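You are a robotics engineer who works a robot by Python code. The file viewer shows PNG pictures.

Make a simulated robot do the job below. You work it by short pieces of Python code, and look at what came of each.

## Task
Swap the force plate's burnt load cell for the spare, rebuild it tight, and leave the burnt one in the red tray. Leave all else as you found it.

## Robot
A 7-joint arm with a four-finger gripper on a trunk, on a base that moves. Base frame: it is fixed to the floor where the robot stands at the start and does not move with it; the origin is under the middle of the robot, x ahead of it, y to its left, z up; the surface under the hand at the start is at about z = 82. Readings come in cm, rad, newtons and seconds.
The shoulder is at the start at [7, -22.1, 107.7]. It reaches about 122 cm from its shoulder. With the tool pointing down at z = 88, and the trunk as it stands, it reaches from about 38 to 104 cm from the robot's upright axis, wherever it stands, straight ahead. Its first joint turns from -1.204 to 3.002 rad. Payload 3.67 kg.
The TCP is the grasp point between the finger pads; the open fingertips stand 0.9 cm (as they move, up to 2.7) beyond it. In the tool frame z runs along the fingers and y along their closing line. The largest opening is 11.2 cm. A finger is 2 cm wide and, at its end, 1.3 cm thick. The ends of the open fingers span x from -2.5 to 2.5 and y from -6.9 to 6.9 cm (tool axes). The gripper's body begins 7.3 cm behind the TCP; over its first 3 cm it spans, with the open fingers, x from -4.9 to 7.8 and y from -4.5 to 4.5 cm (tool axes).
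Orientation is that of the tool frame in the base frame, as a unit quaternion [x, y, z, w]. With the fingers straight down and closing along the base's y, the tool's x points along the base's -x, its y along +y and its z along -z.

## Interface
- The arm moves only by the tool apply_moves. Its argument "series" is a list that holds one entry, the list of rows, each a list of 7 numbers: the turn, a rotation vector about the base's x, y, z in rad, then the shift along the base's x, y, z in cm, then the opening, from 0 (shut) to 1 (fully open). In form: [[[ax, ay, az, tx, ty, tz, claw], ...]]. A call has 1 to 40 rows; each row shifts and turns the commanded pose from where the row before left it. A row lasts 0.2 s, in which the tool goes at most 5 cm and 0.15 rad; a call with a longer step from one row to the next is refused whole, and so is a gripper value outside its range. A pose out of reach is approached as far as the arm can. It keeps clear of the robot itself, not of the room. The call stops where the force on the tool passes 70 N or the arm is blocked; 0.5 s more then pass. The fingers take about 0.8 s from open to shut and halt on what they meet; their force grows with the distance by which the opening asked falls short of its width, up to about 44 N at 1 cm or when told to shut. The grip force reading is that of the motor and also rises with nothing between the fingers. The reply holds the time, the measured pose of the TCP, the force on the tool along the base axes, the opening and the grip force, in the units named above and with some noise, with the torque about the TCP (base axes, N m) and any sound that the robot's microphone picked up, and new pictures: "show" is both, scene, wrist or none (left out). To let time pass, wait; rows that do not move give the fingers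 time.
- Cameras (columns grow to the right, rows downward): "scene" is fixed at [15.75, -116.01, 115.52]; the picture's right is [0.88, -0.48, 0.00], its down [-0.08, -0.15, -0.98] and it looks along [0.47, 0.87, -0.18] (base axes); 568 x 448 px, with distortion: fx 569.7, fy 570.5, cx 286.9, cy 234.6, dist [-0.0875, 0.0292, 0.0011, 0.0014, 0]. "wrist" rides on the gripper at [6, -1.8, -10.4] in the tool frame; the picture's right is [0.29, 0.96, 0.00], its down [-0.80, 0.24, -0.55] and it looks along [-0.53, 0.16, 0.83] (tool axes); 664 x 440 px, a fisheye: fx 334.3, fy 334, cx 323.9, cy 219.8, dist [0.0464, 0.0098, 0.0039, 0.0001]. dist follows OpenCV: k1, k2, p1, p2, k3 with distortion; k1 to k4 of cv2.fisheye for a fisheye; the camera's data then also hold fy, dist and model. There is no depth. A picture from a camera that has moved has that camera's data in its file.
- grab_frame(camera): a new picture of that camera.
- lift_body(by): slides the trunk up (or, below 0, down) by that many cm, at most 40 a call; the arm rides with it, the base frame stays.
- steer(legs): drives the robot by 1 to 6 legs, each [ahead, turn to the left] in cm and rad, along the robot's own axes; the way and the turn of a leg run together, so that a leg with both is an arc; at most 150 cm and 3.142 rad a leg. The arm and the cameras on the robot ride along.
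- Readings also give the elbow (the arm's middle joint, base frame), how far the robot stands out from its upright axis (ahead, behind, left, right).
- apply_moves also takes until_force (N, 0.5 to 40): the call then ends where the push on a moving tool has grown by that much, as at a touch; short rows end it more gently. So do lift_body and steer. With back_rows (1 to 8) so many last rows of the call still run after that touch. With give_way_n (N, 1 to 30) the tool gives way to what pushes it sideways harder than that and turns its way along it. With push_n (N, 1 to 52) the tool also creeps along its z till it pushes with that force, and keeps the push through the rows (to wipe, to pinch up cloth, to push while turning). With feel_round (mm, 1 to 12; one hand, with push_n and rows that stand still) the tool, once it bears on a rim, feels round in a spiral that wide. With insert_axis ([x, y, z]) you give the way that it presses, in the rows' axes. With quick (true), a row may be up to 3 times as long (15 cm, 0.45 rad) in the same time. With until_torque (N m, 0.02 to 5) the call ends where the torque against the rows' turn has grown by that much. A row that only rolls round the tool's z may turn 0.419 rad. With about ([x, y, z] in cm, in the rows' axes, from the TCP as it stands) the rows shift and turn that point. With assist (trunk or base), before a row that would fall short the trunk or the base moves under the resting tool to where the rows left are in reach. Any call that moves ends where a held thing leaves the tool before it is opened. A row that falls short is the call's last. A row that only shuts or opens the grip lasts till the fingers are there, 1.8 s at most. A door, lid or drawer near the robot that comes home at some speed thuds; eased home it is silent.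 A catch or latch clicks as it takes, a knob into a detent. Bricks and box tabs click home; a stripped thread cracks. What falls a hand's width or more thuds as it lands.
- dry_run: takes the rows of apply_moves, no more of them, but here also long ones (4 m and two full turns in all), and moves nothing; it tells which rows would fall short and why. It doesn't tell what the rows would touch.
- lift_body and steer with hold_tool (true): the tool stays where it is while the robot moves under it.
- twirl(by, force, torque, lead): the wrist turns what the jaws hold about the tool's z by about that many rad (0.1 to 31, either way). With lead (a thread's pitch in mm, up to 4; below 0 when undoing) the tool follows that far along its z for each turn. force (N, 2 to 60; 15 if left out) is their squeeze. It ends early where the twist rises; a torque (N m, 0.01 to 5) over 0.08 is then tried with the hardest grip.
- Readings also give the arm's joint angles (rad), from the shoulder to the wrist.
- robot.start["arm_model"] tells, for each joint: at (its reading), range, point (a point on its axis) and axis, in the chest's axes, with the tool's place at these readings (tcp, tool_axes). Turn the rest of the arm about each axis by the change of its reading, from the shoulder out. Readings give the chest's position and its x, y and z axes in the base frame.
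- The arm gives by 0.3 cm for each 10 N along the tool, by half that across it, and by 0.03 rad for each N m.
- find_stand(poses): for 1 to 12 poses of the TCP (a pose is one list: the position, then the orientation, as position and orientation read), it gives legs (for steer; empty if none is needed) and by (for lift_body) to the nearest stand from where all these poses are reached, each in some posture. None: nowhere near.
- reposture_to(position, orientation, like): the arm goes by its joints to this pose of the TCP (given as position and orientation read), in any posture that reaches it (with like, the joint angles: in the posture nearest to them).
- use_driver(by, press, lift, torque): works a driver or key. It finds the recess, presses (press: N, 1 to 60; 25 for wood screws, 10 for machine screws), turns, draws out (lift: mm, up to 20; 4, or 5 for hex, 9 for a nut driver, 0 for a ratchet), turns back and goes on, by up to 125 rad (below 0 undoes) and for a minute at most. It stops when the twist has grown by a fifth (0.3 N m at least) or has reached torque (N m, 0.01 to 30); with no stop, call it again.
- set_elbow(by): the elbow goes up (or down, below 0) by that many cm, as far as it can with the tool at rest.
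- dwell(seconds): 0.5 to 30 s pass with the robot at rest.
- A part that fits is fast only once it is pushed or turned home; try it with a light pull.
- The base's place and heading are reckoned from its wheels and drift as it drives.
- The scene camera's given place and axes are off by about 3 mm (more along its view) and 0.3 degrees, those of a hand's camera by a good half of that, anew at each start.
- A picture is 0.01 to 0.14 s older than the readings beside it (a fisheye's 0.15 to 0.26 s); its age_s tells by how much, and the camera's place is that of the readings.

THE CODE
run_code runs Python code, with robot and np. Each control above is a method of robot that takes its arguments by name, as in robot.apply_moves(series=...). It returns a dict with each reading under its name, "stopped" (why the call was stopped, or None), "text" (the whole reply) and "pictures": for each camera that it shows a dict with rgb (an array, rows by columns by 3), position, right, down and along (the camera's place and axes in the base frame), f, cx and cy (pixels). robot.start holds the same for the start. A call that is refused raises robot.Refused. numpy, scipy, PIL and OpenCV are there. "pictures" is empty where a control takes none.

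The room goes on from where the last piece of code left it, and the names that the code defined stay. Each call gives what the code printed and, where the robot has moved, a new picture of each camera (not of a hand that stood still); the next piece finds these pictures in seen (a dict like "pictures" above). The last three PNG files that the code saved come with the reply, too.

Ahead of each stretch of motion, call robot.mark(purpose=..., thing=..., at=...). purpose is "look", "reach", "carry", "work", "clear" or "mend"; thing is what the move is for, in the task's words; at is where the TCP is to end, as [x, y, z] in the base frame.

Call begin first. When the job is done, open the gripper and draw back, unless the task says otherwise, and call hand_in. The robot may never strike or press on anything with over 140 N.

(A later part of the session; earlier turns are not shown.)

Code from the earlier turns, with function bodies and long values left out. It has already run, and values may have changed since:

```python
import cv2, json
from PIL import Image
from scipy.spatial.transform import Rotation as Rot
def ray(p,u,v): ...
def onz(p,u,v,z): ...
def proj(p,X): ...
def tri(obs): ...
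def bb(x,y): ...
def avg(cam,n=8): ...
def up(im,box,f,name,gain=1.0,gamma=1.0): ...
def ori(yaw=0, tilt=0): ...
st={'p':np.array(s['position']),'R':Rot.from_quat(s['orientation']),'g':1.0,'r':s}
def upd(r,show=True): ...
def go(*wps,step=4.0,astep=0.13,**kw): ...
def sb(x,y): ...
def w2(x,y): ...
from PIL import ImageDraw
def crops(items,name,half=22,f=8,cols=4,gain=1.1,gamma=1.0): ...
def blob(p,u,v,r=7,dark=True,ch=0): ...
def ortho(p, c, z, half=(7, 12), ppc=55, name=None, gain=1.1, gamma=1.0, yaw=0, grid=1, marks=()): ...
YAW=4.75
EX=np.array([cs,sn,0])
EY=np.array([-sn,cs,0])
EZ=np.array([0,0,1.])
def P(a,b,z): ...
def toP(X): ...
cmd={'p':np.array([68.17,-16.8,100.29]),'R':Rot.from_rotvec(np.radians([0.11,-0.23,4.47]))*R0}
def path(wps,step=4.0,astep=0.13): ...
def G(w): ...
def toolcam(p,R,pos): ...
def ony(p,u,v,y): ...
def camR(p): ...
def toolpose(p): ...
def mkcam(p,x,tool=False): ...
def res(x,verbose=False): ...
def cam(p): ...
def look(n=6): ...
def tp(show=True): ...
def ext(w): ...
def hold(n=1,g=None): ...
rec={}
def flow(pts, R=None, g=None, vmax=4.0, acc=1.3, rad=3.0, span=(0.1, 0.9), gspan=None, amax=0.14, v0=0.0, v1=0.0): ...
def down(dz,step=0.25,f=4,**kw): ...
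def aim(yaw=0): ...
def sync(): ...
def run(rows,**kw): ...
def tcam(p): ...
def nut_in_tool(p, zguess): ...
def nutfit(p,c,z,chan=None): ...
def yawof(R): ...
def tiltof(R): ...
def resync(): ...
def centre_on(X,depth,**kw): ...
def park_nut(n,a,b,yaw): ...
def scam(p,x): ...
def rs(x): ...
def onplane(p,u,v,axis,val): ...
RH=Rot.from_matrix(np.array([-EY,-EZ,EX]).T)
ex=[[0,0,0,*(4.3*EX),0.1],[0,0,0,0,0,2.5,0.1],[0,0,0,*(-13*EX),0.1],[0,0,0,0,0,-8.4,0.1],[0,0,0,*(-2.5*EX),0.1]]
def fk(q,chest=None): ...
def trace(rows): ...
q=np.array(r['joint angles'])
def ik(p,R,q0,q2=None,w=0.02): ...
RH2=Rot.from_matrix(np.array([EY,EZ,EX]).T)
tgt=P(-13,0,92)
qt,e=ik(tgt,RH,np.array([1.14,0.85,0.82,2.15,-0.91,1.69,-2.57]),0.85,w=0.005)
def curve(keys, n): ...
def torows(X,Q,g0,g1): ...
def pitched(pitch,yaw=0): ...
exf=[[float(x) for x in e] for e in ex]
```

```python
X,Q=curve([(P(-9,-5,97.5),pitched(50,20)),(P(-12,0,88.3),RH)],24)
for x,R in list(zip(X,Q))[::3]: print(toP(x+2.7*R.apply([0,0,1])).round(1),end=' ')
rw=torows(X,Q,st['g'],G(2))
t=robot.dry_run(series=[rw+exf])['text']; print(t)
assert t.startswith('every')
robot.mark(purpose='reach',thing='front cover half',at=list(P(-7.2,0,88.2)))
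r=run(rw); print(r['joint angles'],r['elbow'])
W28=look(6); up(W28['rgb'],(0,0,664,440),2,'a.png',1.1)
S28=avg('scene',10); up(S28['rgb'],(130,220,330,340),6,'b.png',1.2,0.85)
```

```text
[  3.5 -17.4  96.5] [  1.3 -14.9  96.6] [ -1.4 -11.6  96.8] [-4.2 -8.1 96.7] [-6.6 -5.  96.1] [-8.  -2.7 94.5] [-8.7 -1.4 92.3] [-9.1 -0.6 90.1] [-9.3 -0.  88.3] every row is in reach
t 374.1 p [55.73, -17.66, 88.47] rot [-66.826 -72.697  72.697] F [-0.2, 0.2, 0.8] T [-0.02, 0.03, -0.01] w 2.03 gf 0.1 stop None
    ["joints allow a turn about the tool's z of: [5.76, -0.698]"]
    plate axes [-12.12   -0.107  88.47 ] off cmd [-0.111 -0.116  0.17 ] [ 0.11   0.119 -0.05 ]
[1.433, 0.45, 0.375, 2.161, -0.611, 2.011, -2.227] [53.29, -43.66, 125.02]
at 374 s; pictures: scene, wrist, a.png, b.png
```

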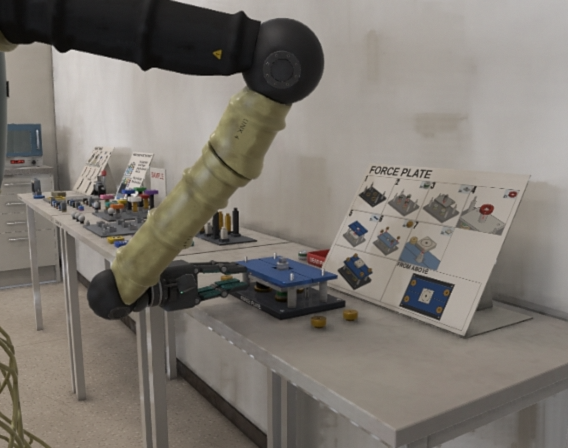

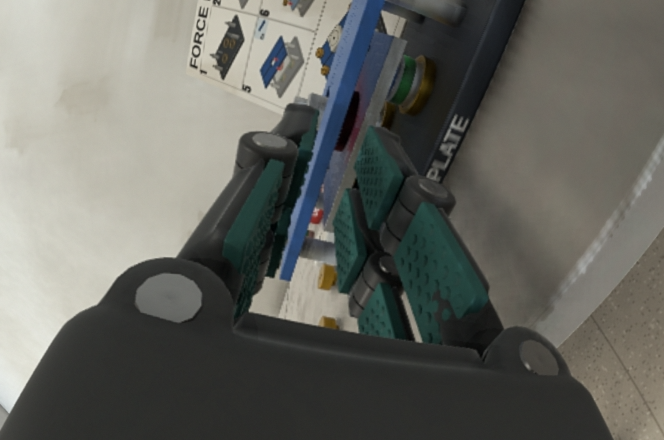

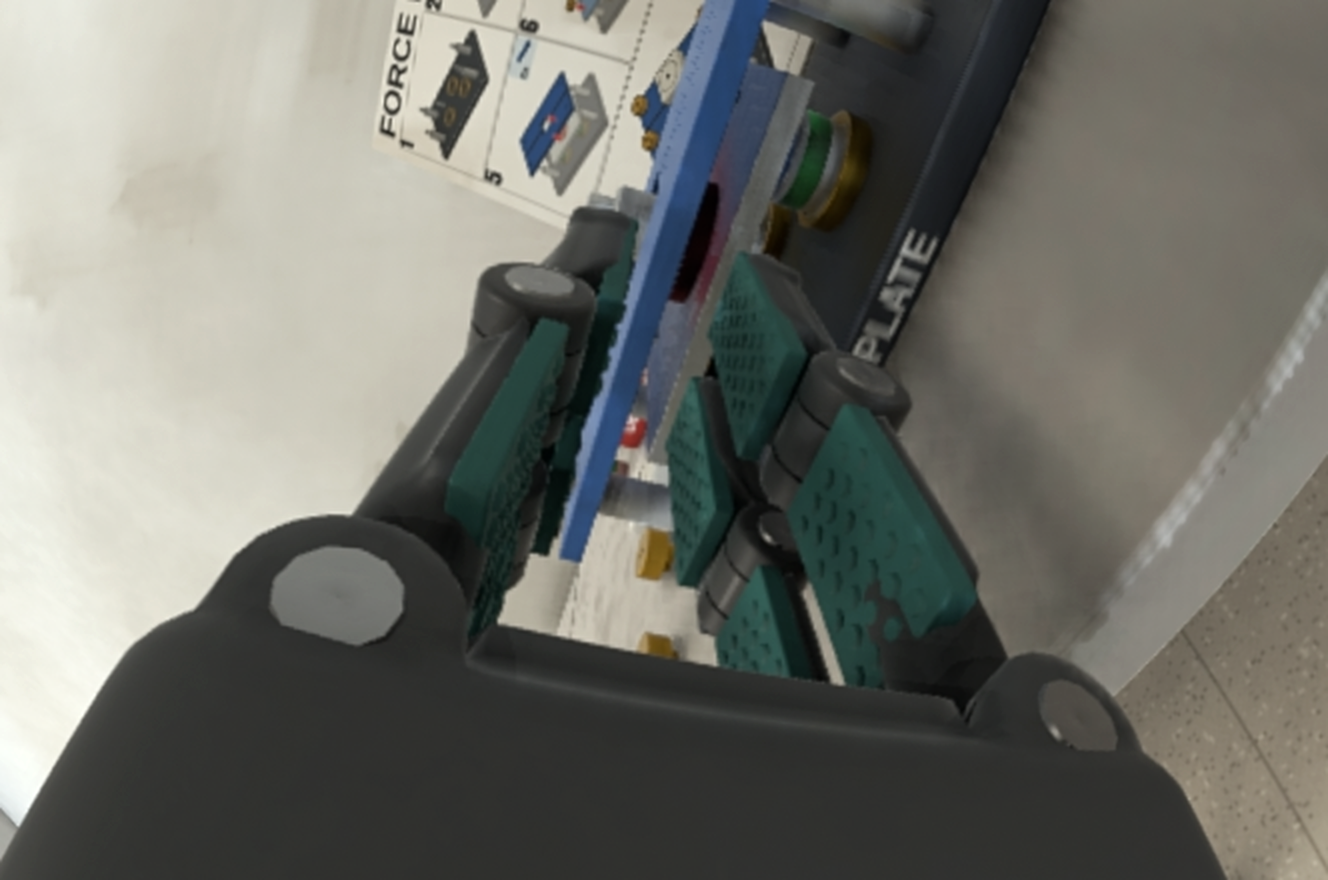

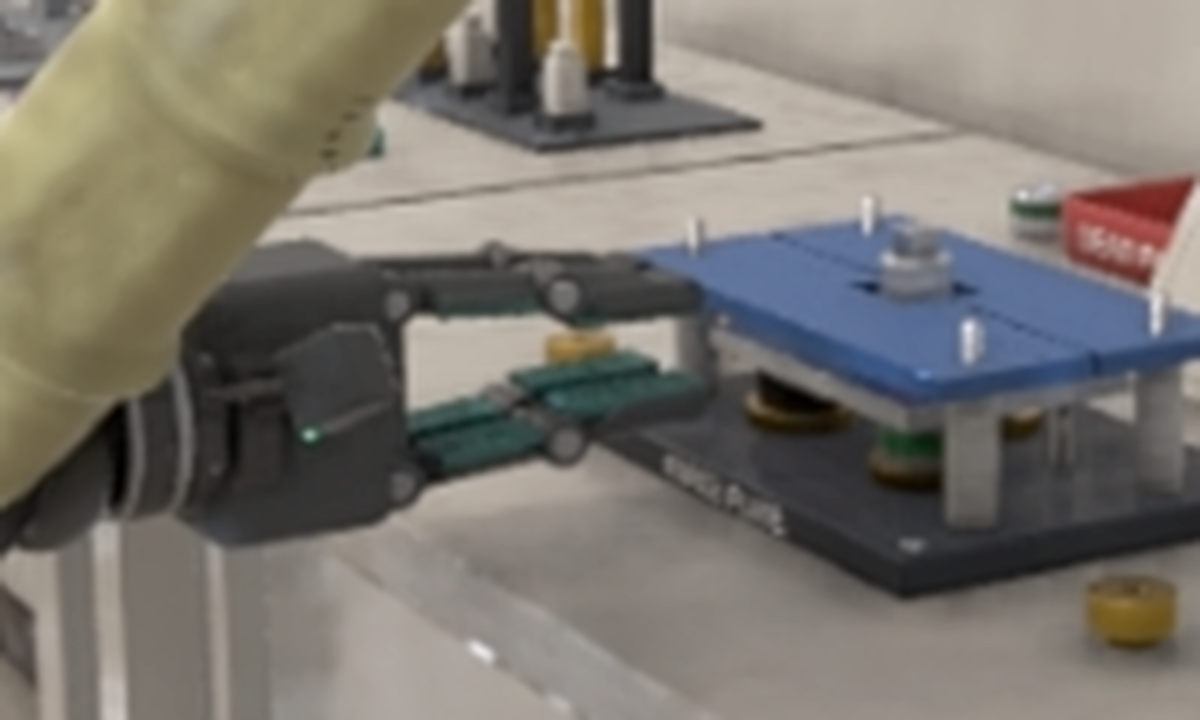

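```python
def front(p,a,brange=(-11,11),zrange=(81,92),ppc=60,name='a.png',gain=1.2,gamma=0.9):
    w,h=int((brange[1]-brange[0])*ppc),int((zrange[1]-zrange[0])*ppc)
    vv,uu=np.mgrid[0:h,0:w]; b=brange[1]-uu/ppc; z=zrange[1]-vv/ppc
    X=(P(a,0,0)+b[...,None]*EY+z[...,None]*EZ).reshape(-1,3); q=proj(p,X).reshape(h,w,2).astype(np.float32)
    im=cv2.remap(p['rgb'],q[...,0],q[...,1],cv2.INTER_CUBIC).astype(float); I=Image.fromarray(np.clip(255*(im*gain/255)**gamma,0,255).astype(np.uint8)); d=ImageDraw.Draw(I)
    for zz in np.arange(np.ceil(zrange[0]),zrange[1]+.01):
        y=(zrange[1]-zz)*ppc; d.text((2,y-5),f'{zz:g}',fill=(255,0,255))
        for bb_ in np.arange(np.ceil(brange[0]),brange[1]+.01):
            x=(brange[1]-bb_)*ppc; d.line([x-2,y,x+2,y],fill=(255,0,0)); d.line([x,y-2,x,y+2],fill=(255,0,0))
    for bb_ in np.arange(np.ceil(brange[0]),brange[1]+.01): d.text(((brange[1]-bb_)*ppc-4,2),f'{bb_:g}',fill=(255,0,255))
    I.save(name)
front(W28,-5.7,name='a.png'); front(W28,-4.25,name='b.png')
ortho(W28,P(-14,0,0),82.05,half=(8,12),ppc=50,name='c.png',yaw=YAW);
print(toP(W28['tp']),toP(W28['position']))
```

```text
[-12.013  -0.023  88.373] [-22.588  -5.863  90.257]
at 374 s; pictures: a.png, b.png, c.png
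```

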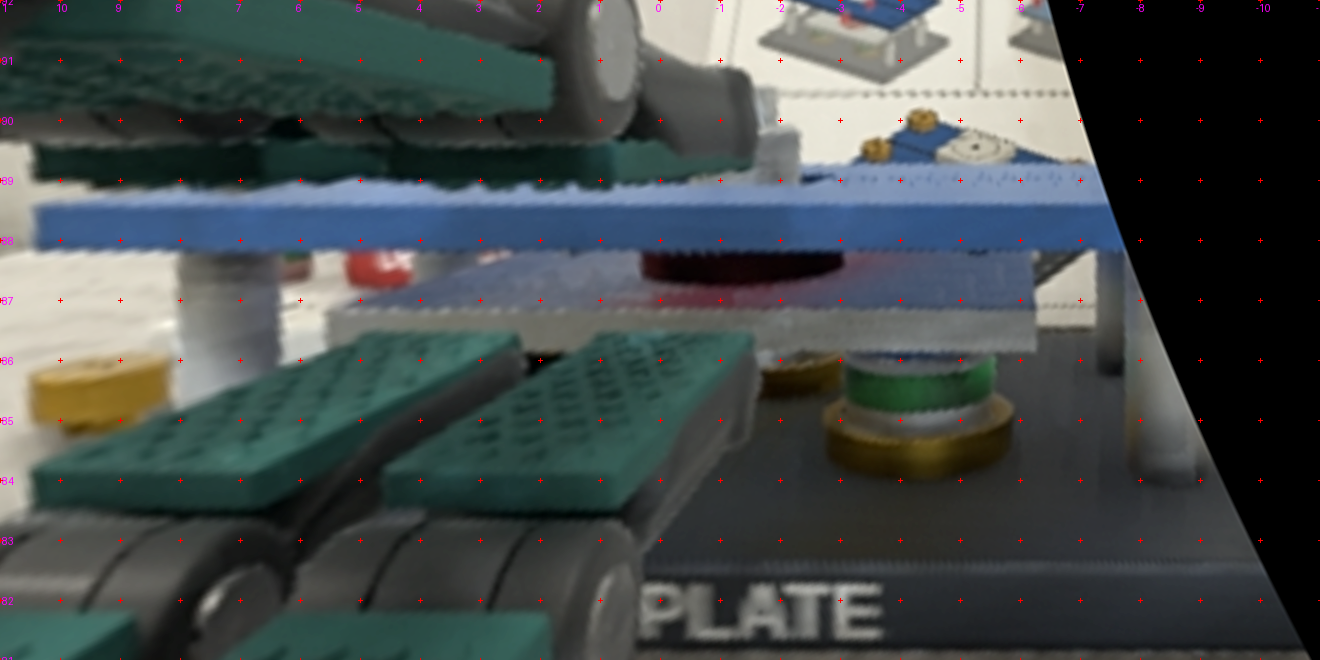

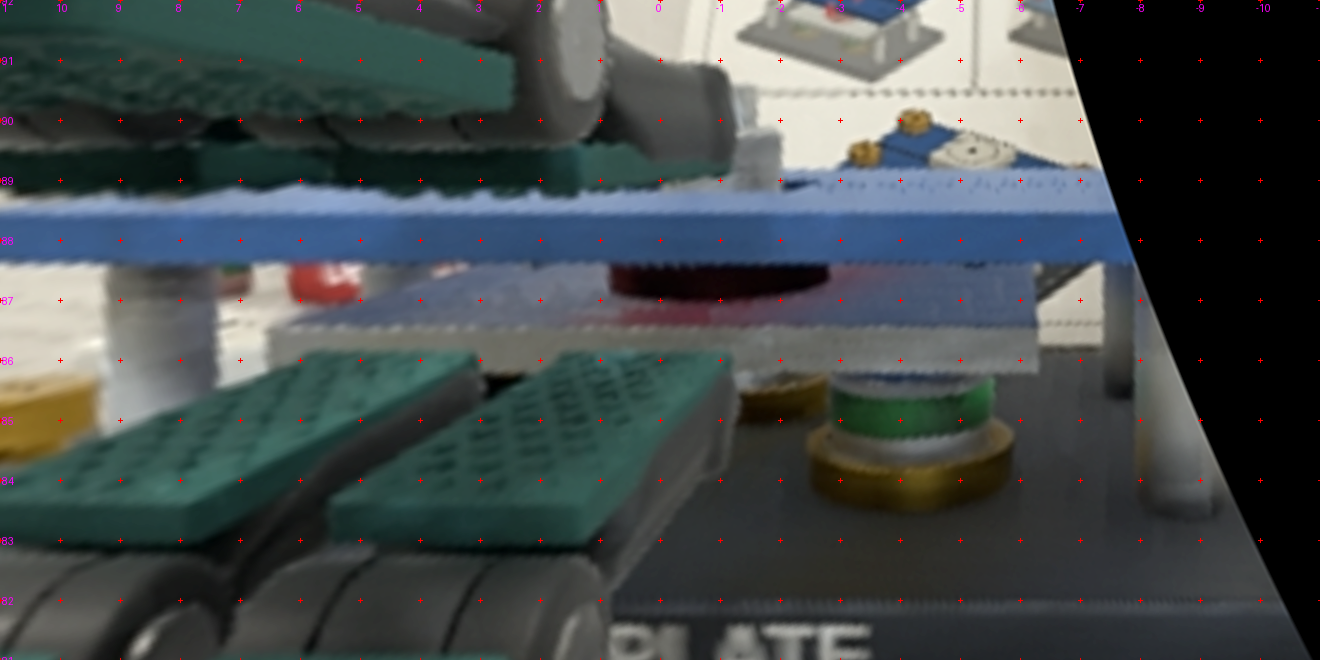

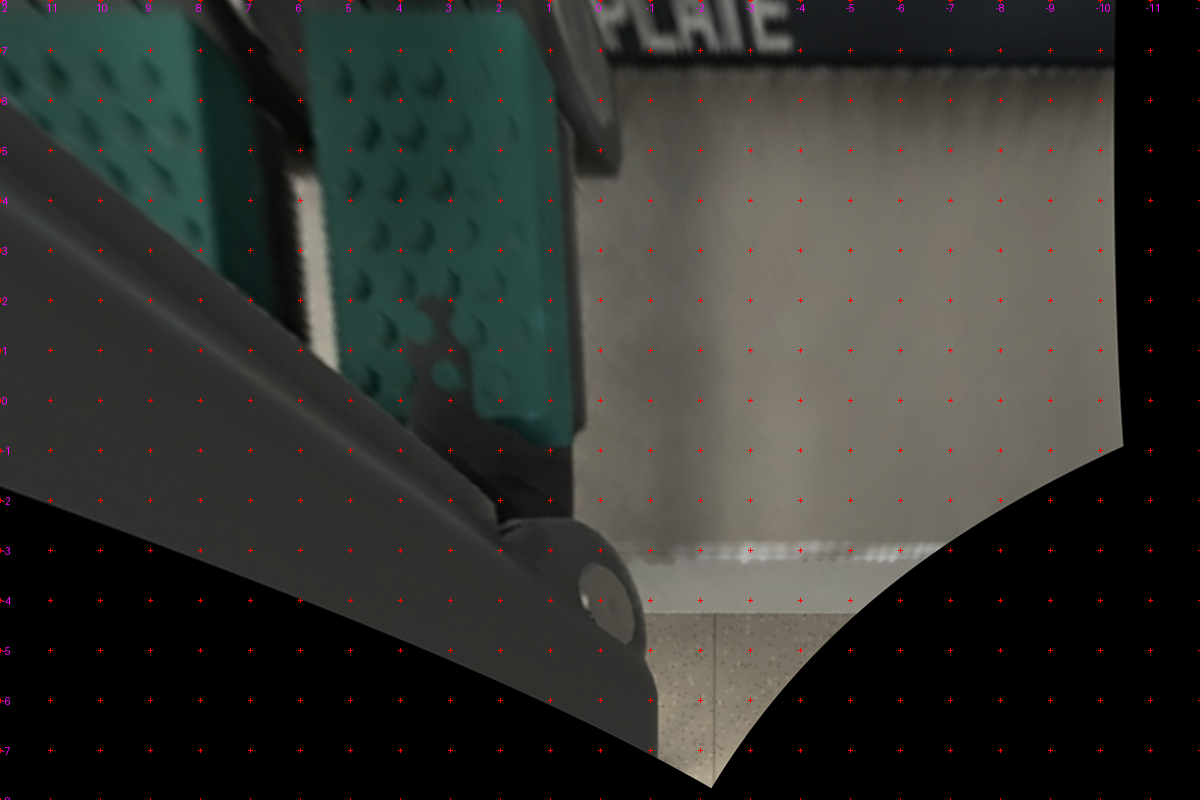

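```python
r=robot.set_elbow(by=-6); upd(r); print(r['joint angles'],r['elbow'])
a,R=tp()
print(toP(st['p']), (st['R']*RH.inv()).as_rotvec(degrees=True),(R*RH.inv()).as_rotvec(degrees=True))
W29=look(4); front(W29,-5.75,name='a.png')
```

```text
t 375.5 p [55.72, -17.7, 88.49] rot [-66.94 -72.67  72.67] F [-0.5, -0.1, 0.4] T [0.0, -0.02, -0.01] w 2.03 gf 0.1 stop None
[1.243, 0.726, 0.684, 2.164, -0.852, 1.782, -2.498] [44.62, -55.03, 119.12]
   tool (plate axes) [-12.026  -0.065  88.398] rot [-63.173 -74.693  69.234] | off cmd [-0.021 -0.067  0.098] [ 0.087  0.13  -0.045]
[-12.134  -0.146  88.49 ] [ 0.055  0.06  -0.109] [ 0.087  0.13  -0.045]
at 375 s; pictures: scene, wrist, a.png
```

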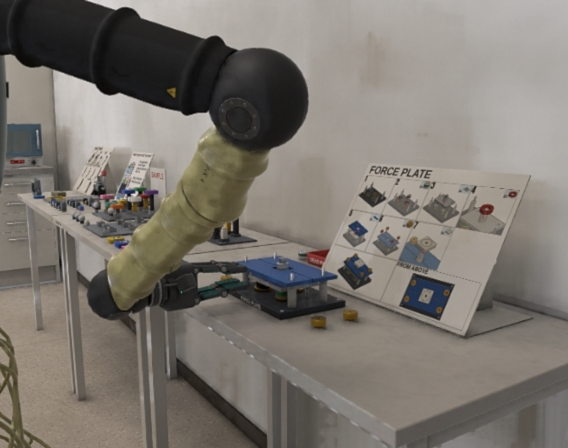

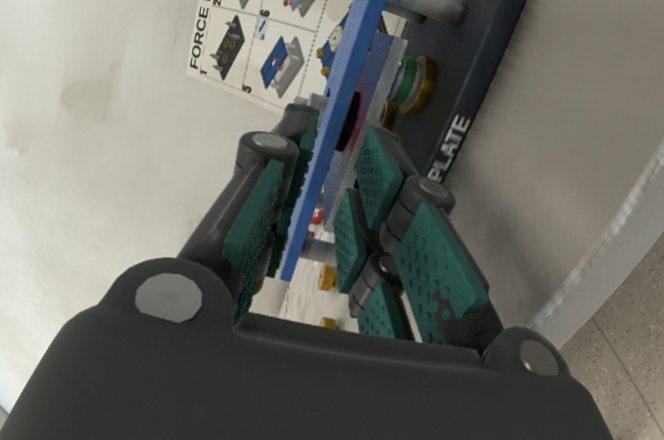

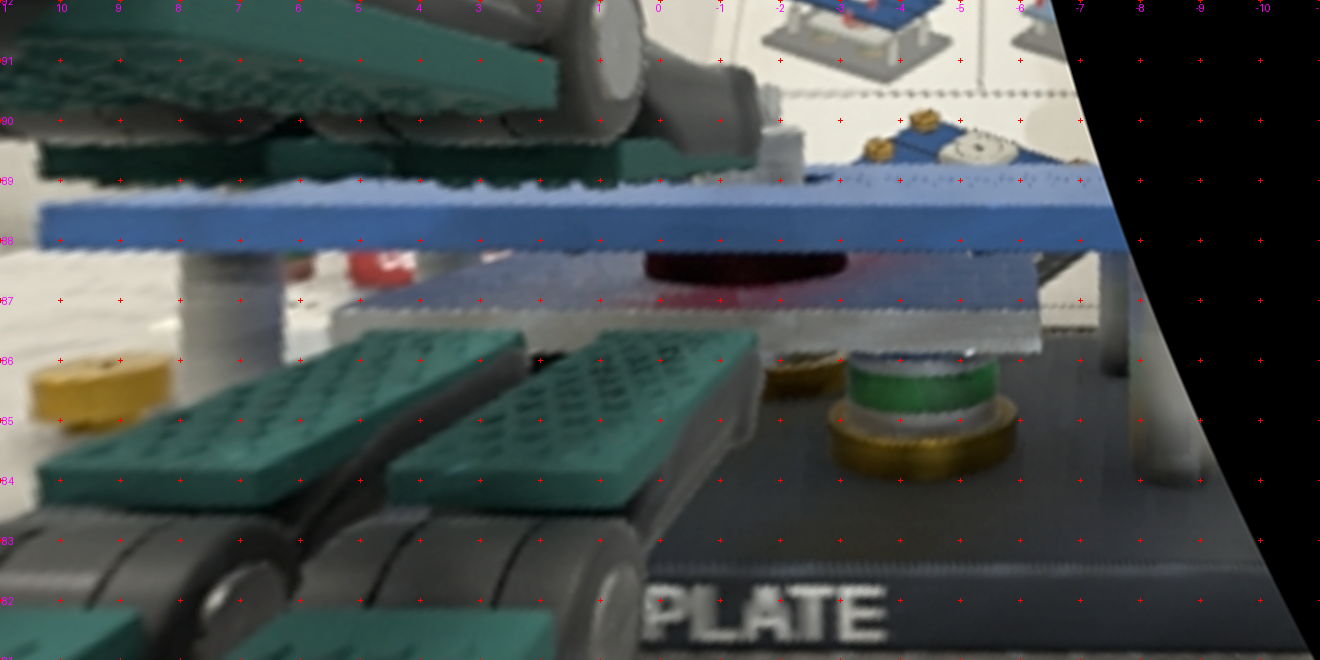

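```python
robot.mark(purpose='reach',thing='front cover half',at=list(P(-7.25,0,88.22)))
off=np.array([-0.05,-0.07,0.12])   # measured minus commanded
r=go((P(-8.6,0,88.22)-off,RH,G(1.8),1.2),(P(-7.25,0,88.22)-off,None,None,0.45),until_force=5)
W30=look(6); up(W30['rgb'],(200,0,520,320),4,'a.png',1.2,0.9); print(toP(W30['tp']))
front(W30,-5.75,name='b.png')
S30=avg('scene',10); up(S30['rgb'],(210,240,330,320),9,'c.png',1.3,0.8)
```

```text
t 377.9 p [60.62, -17.07, 88.21] rot [-66.853 -72.727  72.587] F [0.7, -0.2, 0.6] T [-0.02, 0.02, -0.02] w 1.84 gf 0.1 stop None
    ["joints allow a turn about the tool's z of: [5.934, -0.873]"]
    plate axes [-7.198  0.076 88.21 ] off cmd [-0.005  0.01   0.11 ] [ 0.169  0.064 -0.105]
[-7.187 -0.039 88.059]
at 378 s; pictures: scene, wrist, a.png, b.png, c.png
```

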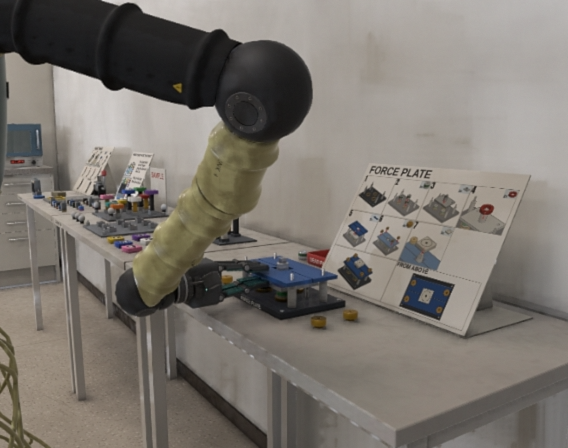

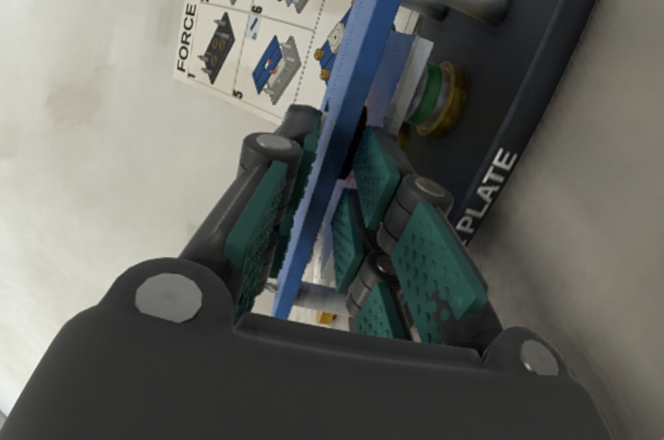

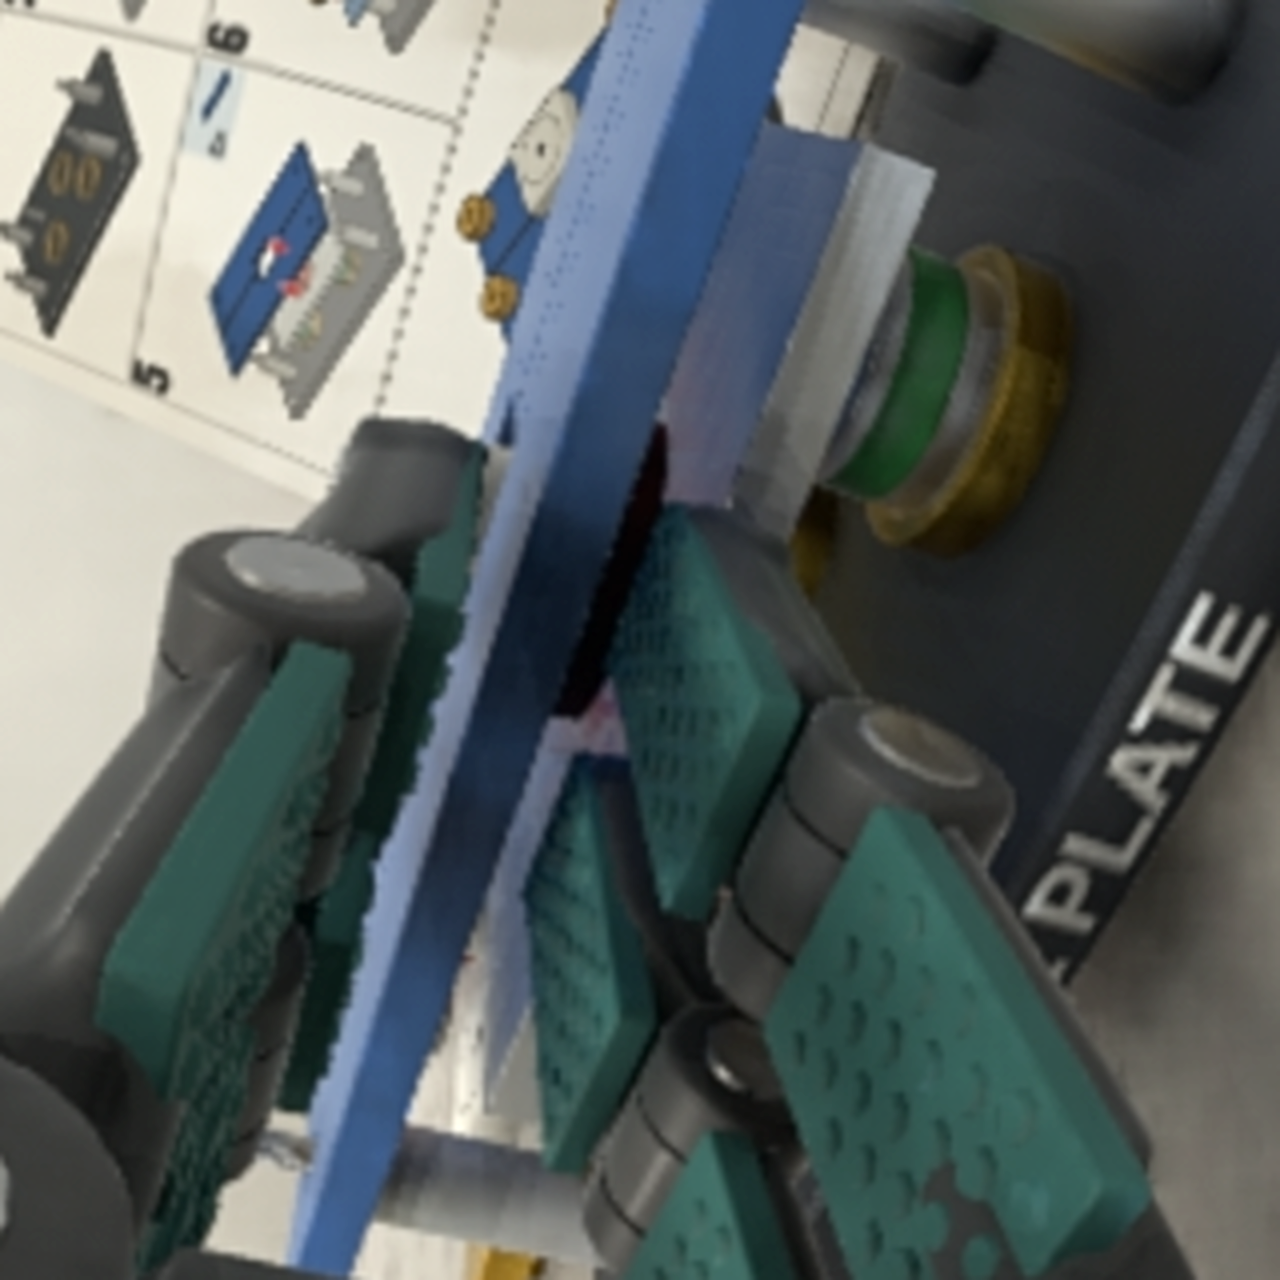

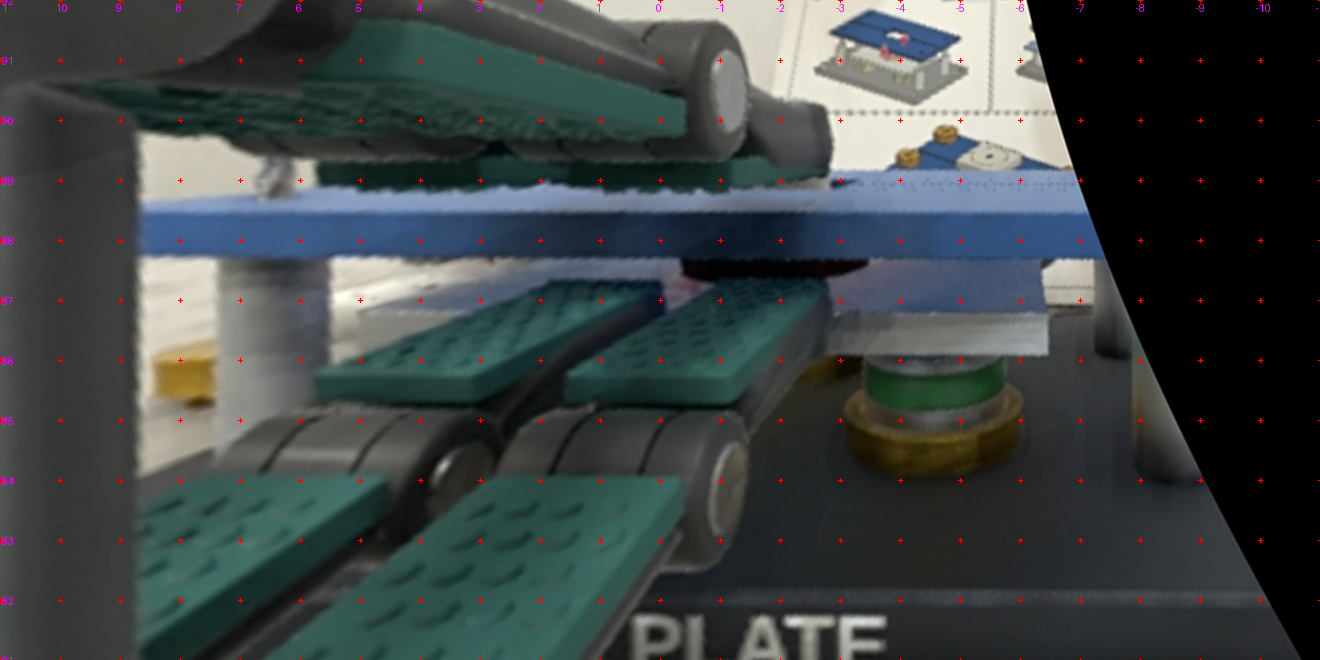

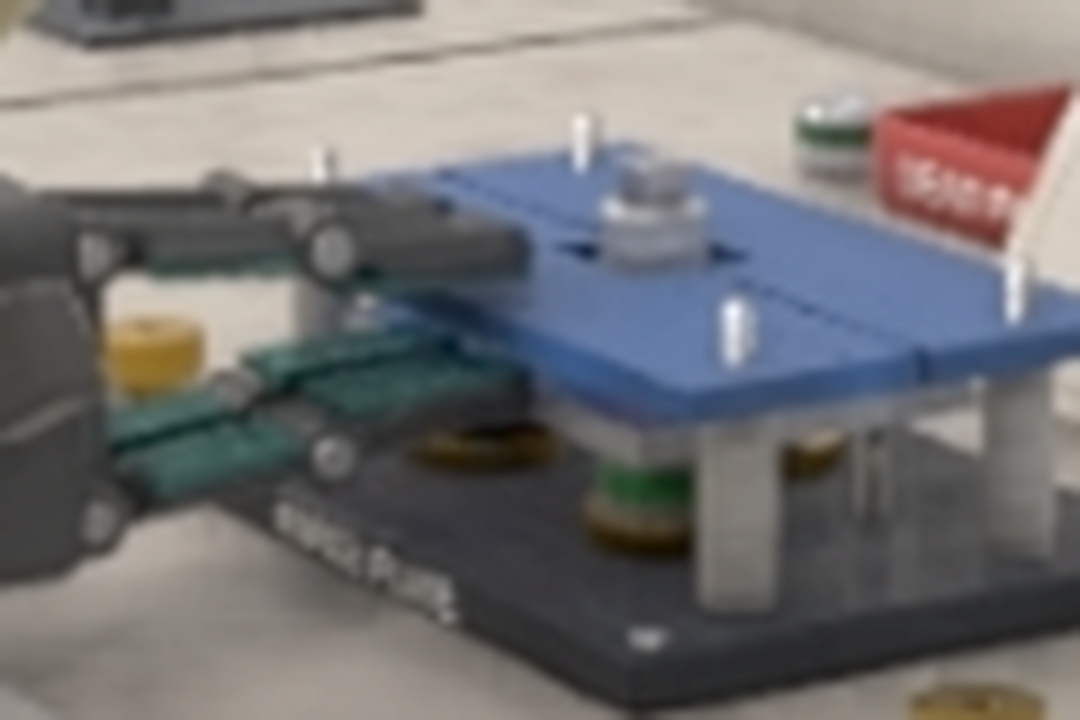

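```python
robot.mark(purpose='carry',thing='front cover half',at=list(P(-7.25,0,90.8)))
run(hold(2,0.0))
rec['front_side']=dict(cmd=cmd['p'].copy(),meas=st['p'].copy())
r=go((cmd['p']+[0,0,1.0],None,None,0.25),(cmd['p']+[0,0,2.8],None,None,0.45),until_force=10)
W31=look(6); print(toP(W31['tp'])); front(W31,-5.75,zrange=(84,95),name='b.png')
S31=avg('scene',10); up(S31['rgb'],(210,240,330,320),9,'c.png',1.3,0.8)
```

```text
t 378.8 p [60.67, -17.02, 88.24] rot [-66.968 -72.7    72.56 ] F [1.9, 0.6, 1.5] T [-0.08, -0.03, 0.02] w 0.8 gf 44.2 stop None
    ['mean force: [-0.03, 0.1, 0.75]', "joints allow a turn about the tool's z of: [5.934, -0.873]"]
    plate axes [-7.144  0.122 88.24 ] off cmd [0.045 0.06  0.14 ] [ 0.115  0.005 -0.164]
t 380.8 p [60.52, -16.97, 90.87] rot [-66.771 -72.638  72.638] F [0.5, -0.2, -1.3] T [-0.02, 0.08, 0.02] w 0.8 gf 43.9 stop None
    ["joints allow a turn about the tool's z of: [5.934, -0.873]"]
    plate axes [-7.29   0.184 90.87 ] off cmd [-0.105  0.11  -0.03 ] [ 0.165  0.179 -0.109]
[-7.198  0.067 91.07 ]
at 381 s; pictures: scene, wrist, b.png, c.png
```

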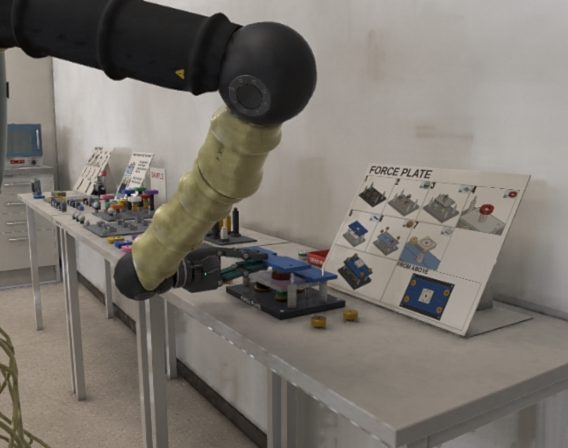

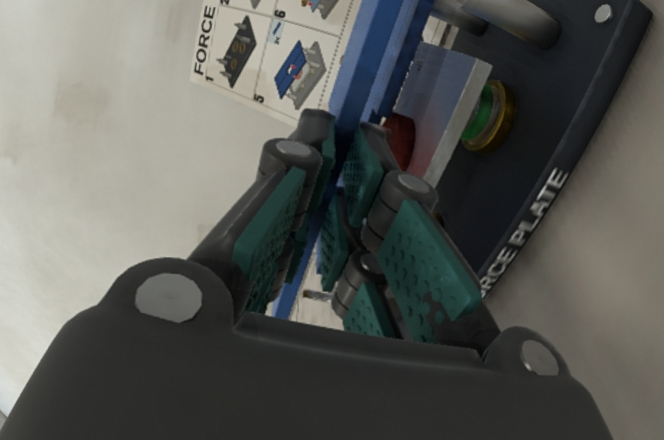

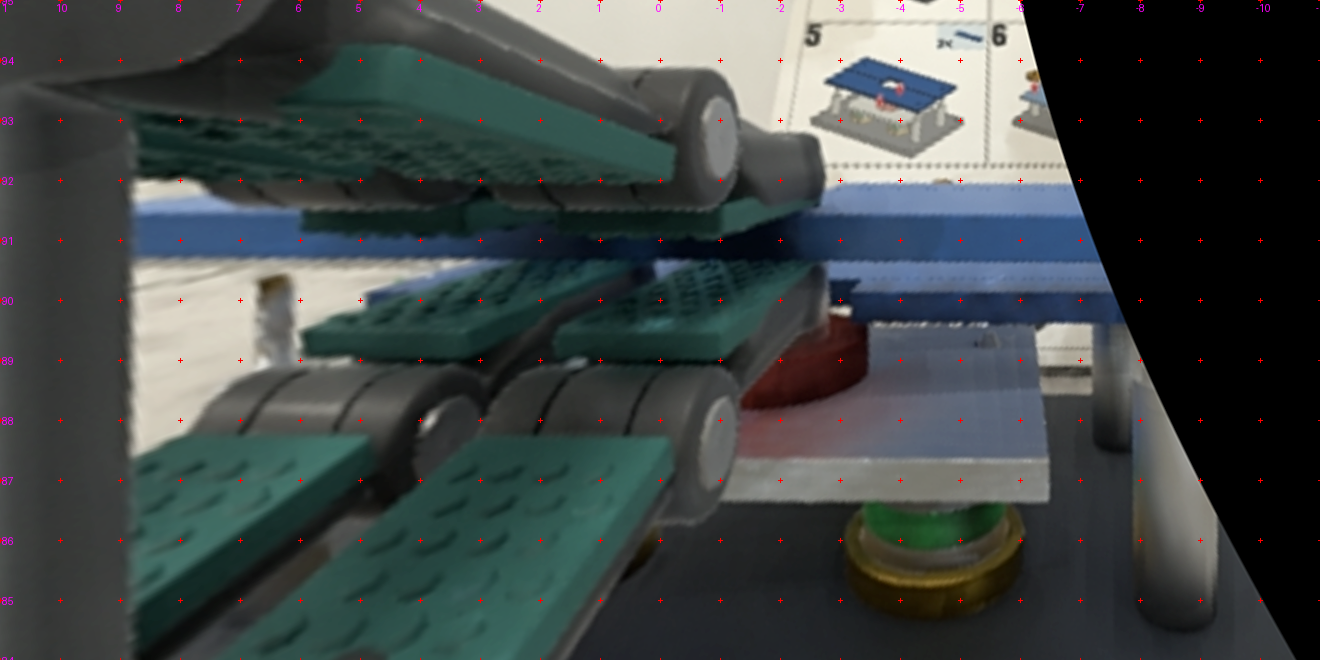

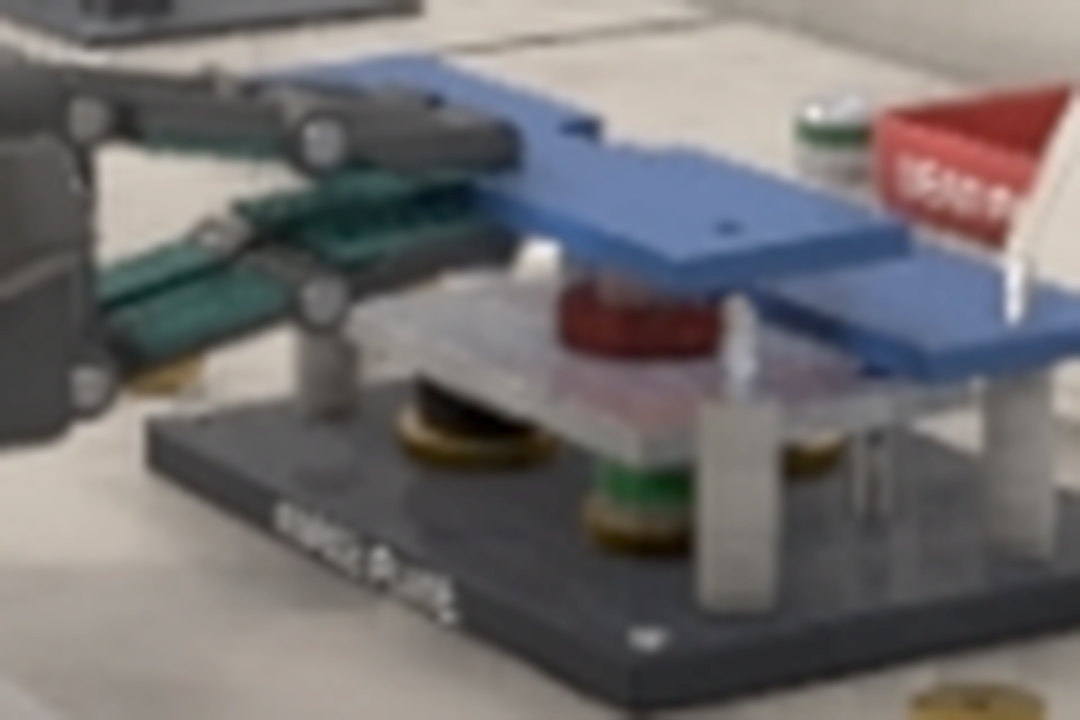

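```python
robot.mark(purpose='carry',thing='front cover half',at=list(P(-20.05,0,82.45)))
off=np.array([-0.04,0.06,0.07])
rows=flow([P(-20.05,0,91.0)-off,P(-20.05,0,84.3)-off],rad=4.5,vmax=2.5,acc=0.8)
t=robot.dry_run(series=[rows+[[0,0,0,0,0,-2,0],[0,0,0,-2,0,0,0]]])['text']; print(t); assert t.startswith('every')
r=run(rows); print(r['joint angles'])
W32=look(6); print(toP(W32['tp'])); ortho(W32,P(-14,0,0),82.05,half=(8,12),ppc=50,name='b.png',yaw=YAW); front(W32,-17.1,zrange=(77,88),name='a.png')
S32=avg('scene',10); up(S32['rgb'],(110,260,290,380),6,'c.png',1.3,0.8)
```

```text
every row is in reach
t 383.3 p [47.7, -18.22, 84.25] rot [-67.137 -73.011  72.592] F [-0.1, 0.5, -1.1] T [0.0, 0.05, -0.05] w 0.8 gf 43.4 stop None
    ["joints allow a turn about the tool's z of: [5.76, -0.524]"]
    plate axes [-20.169   0.     84.25 ] off cmd [-0.159  0.05   0.02 ] [ 0.069 -0.284  0.005]
[1.023, 0.775, 0.747, 2.15, -1.038, 1.824, -2.567]
[-20.102   0.02   84.255]
at 383 s; pictures: scene, wrist, b.png, a.png, c.png
```

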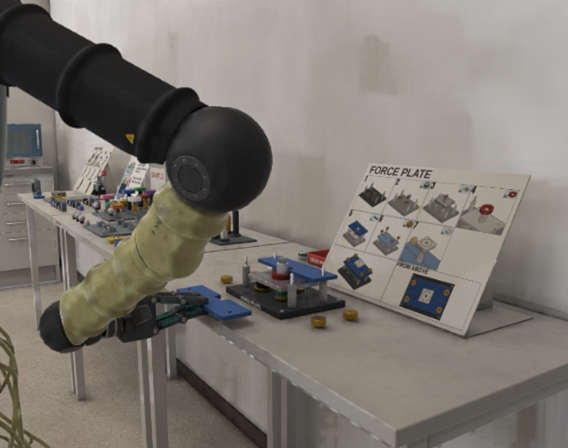

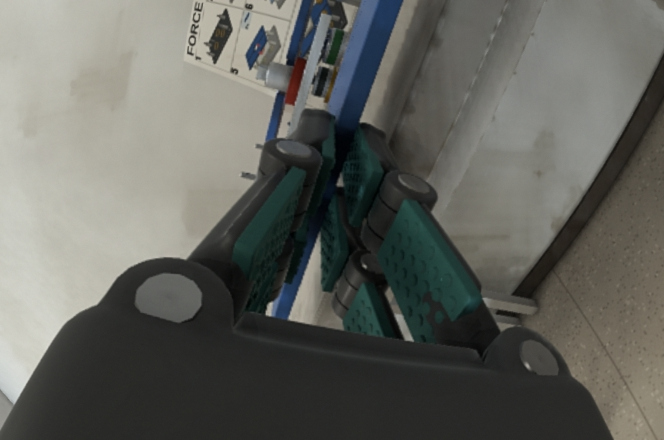

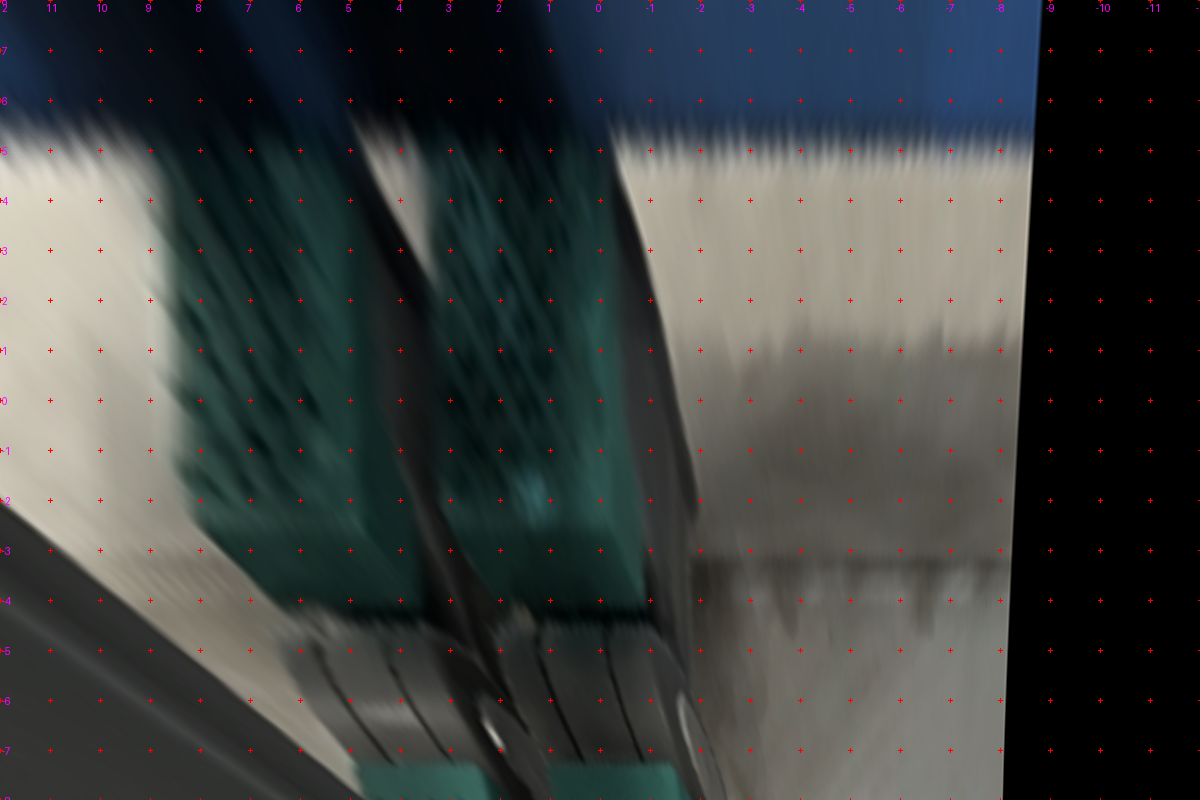

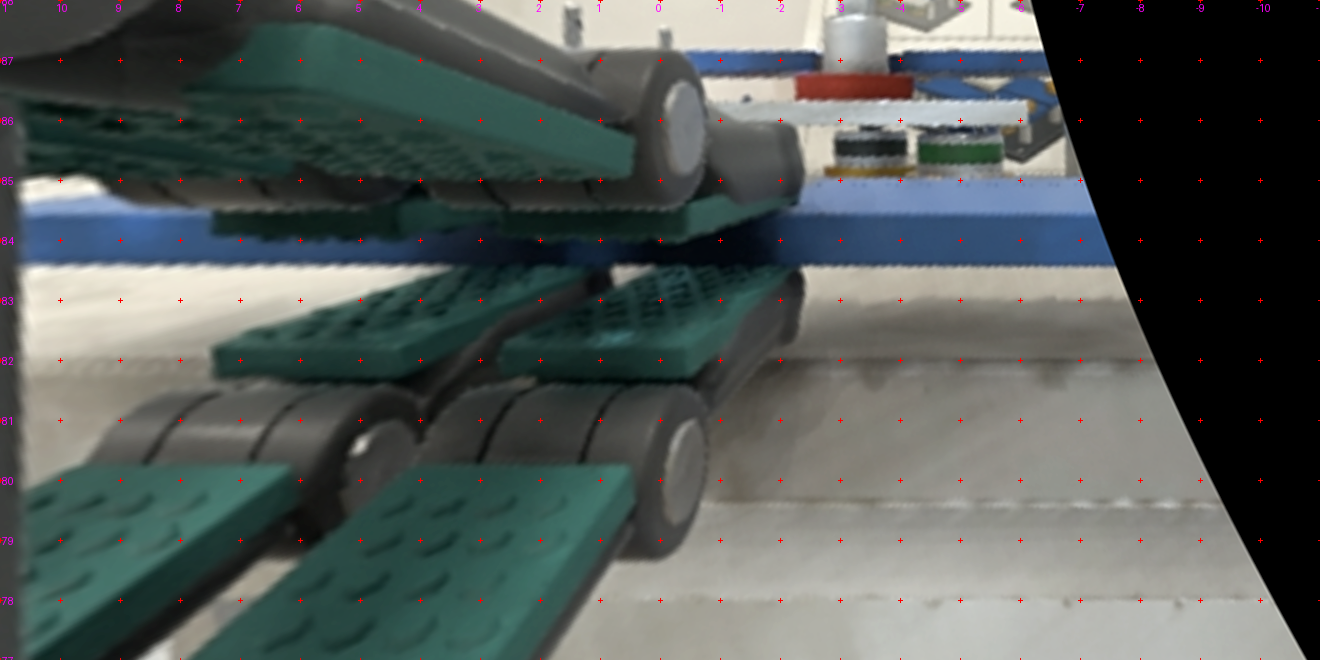

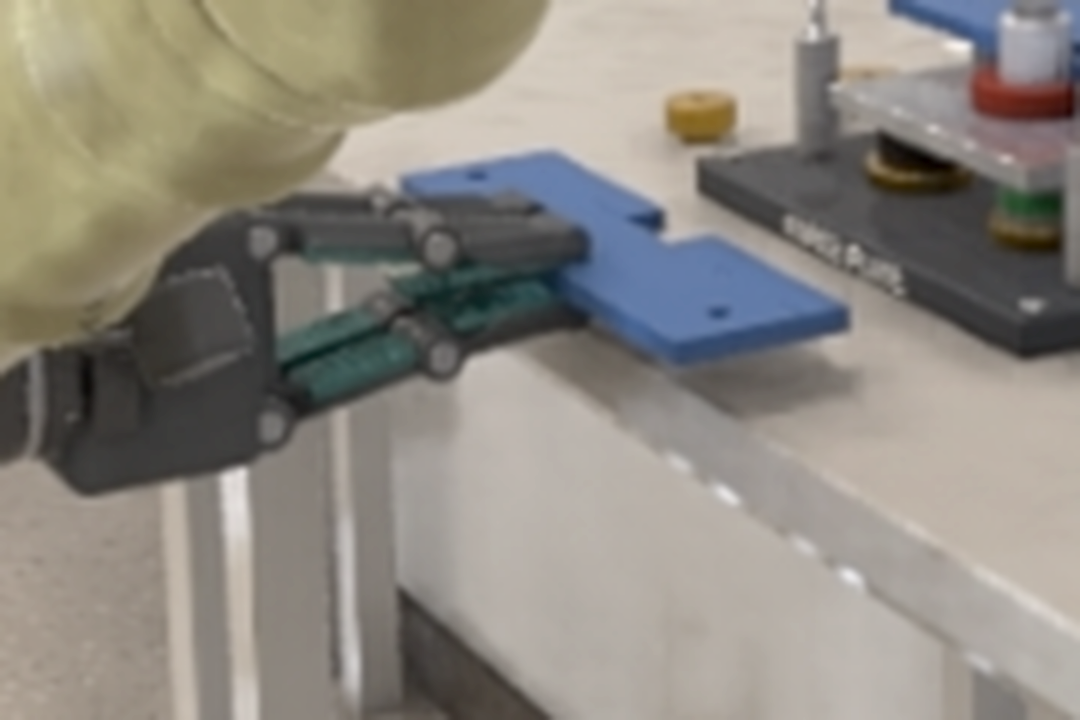

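```python
r=go((cmd['p']+[0,0,-1.4],None,None,0.35),(cmd['p']+[0,0,-2.2],None,None,0.15),until_force=3)
W33=look(6); print(toP(W33['tp'])); front(W33,-17.1,zrange=(77,88),name='a.png')
S33=avg('scene',10); up(S33['rgb'],(110,260,290,380),6,'c.png',1.3,0.8)
```

```text
t 385.8 p [47.92, -18.34, 82.44] rot [-67.192 -73.071  72.651] F [-0.3, 0.6, 0.1] T [0.0, -0.02, -0.02] w 0.8 gf 43.3 stop stopped in row 10: the force on the tool changed by as much as was asked; the commanded pose now lies on the row's line, as far along as the tool got
    ["joints allow a turn about the tool's z of: [5.76, -0.524]", "stopped in row 10: the force on the tool changed by as much as was asked; the commanded pose now lies on the row's line, as far along as the tool got"]
    plate axes [-19.96   -0.138  82.44 ] off cmd [ 0.061 -0.07   0.   ] [ 0.014 -0.344  0.065]
[-19.992  -0.103  82.597]
at 386 s; pictures: scene, wrist, a.png, c.png
```

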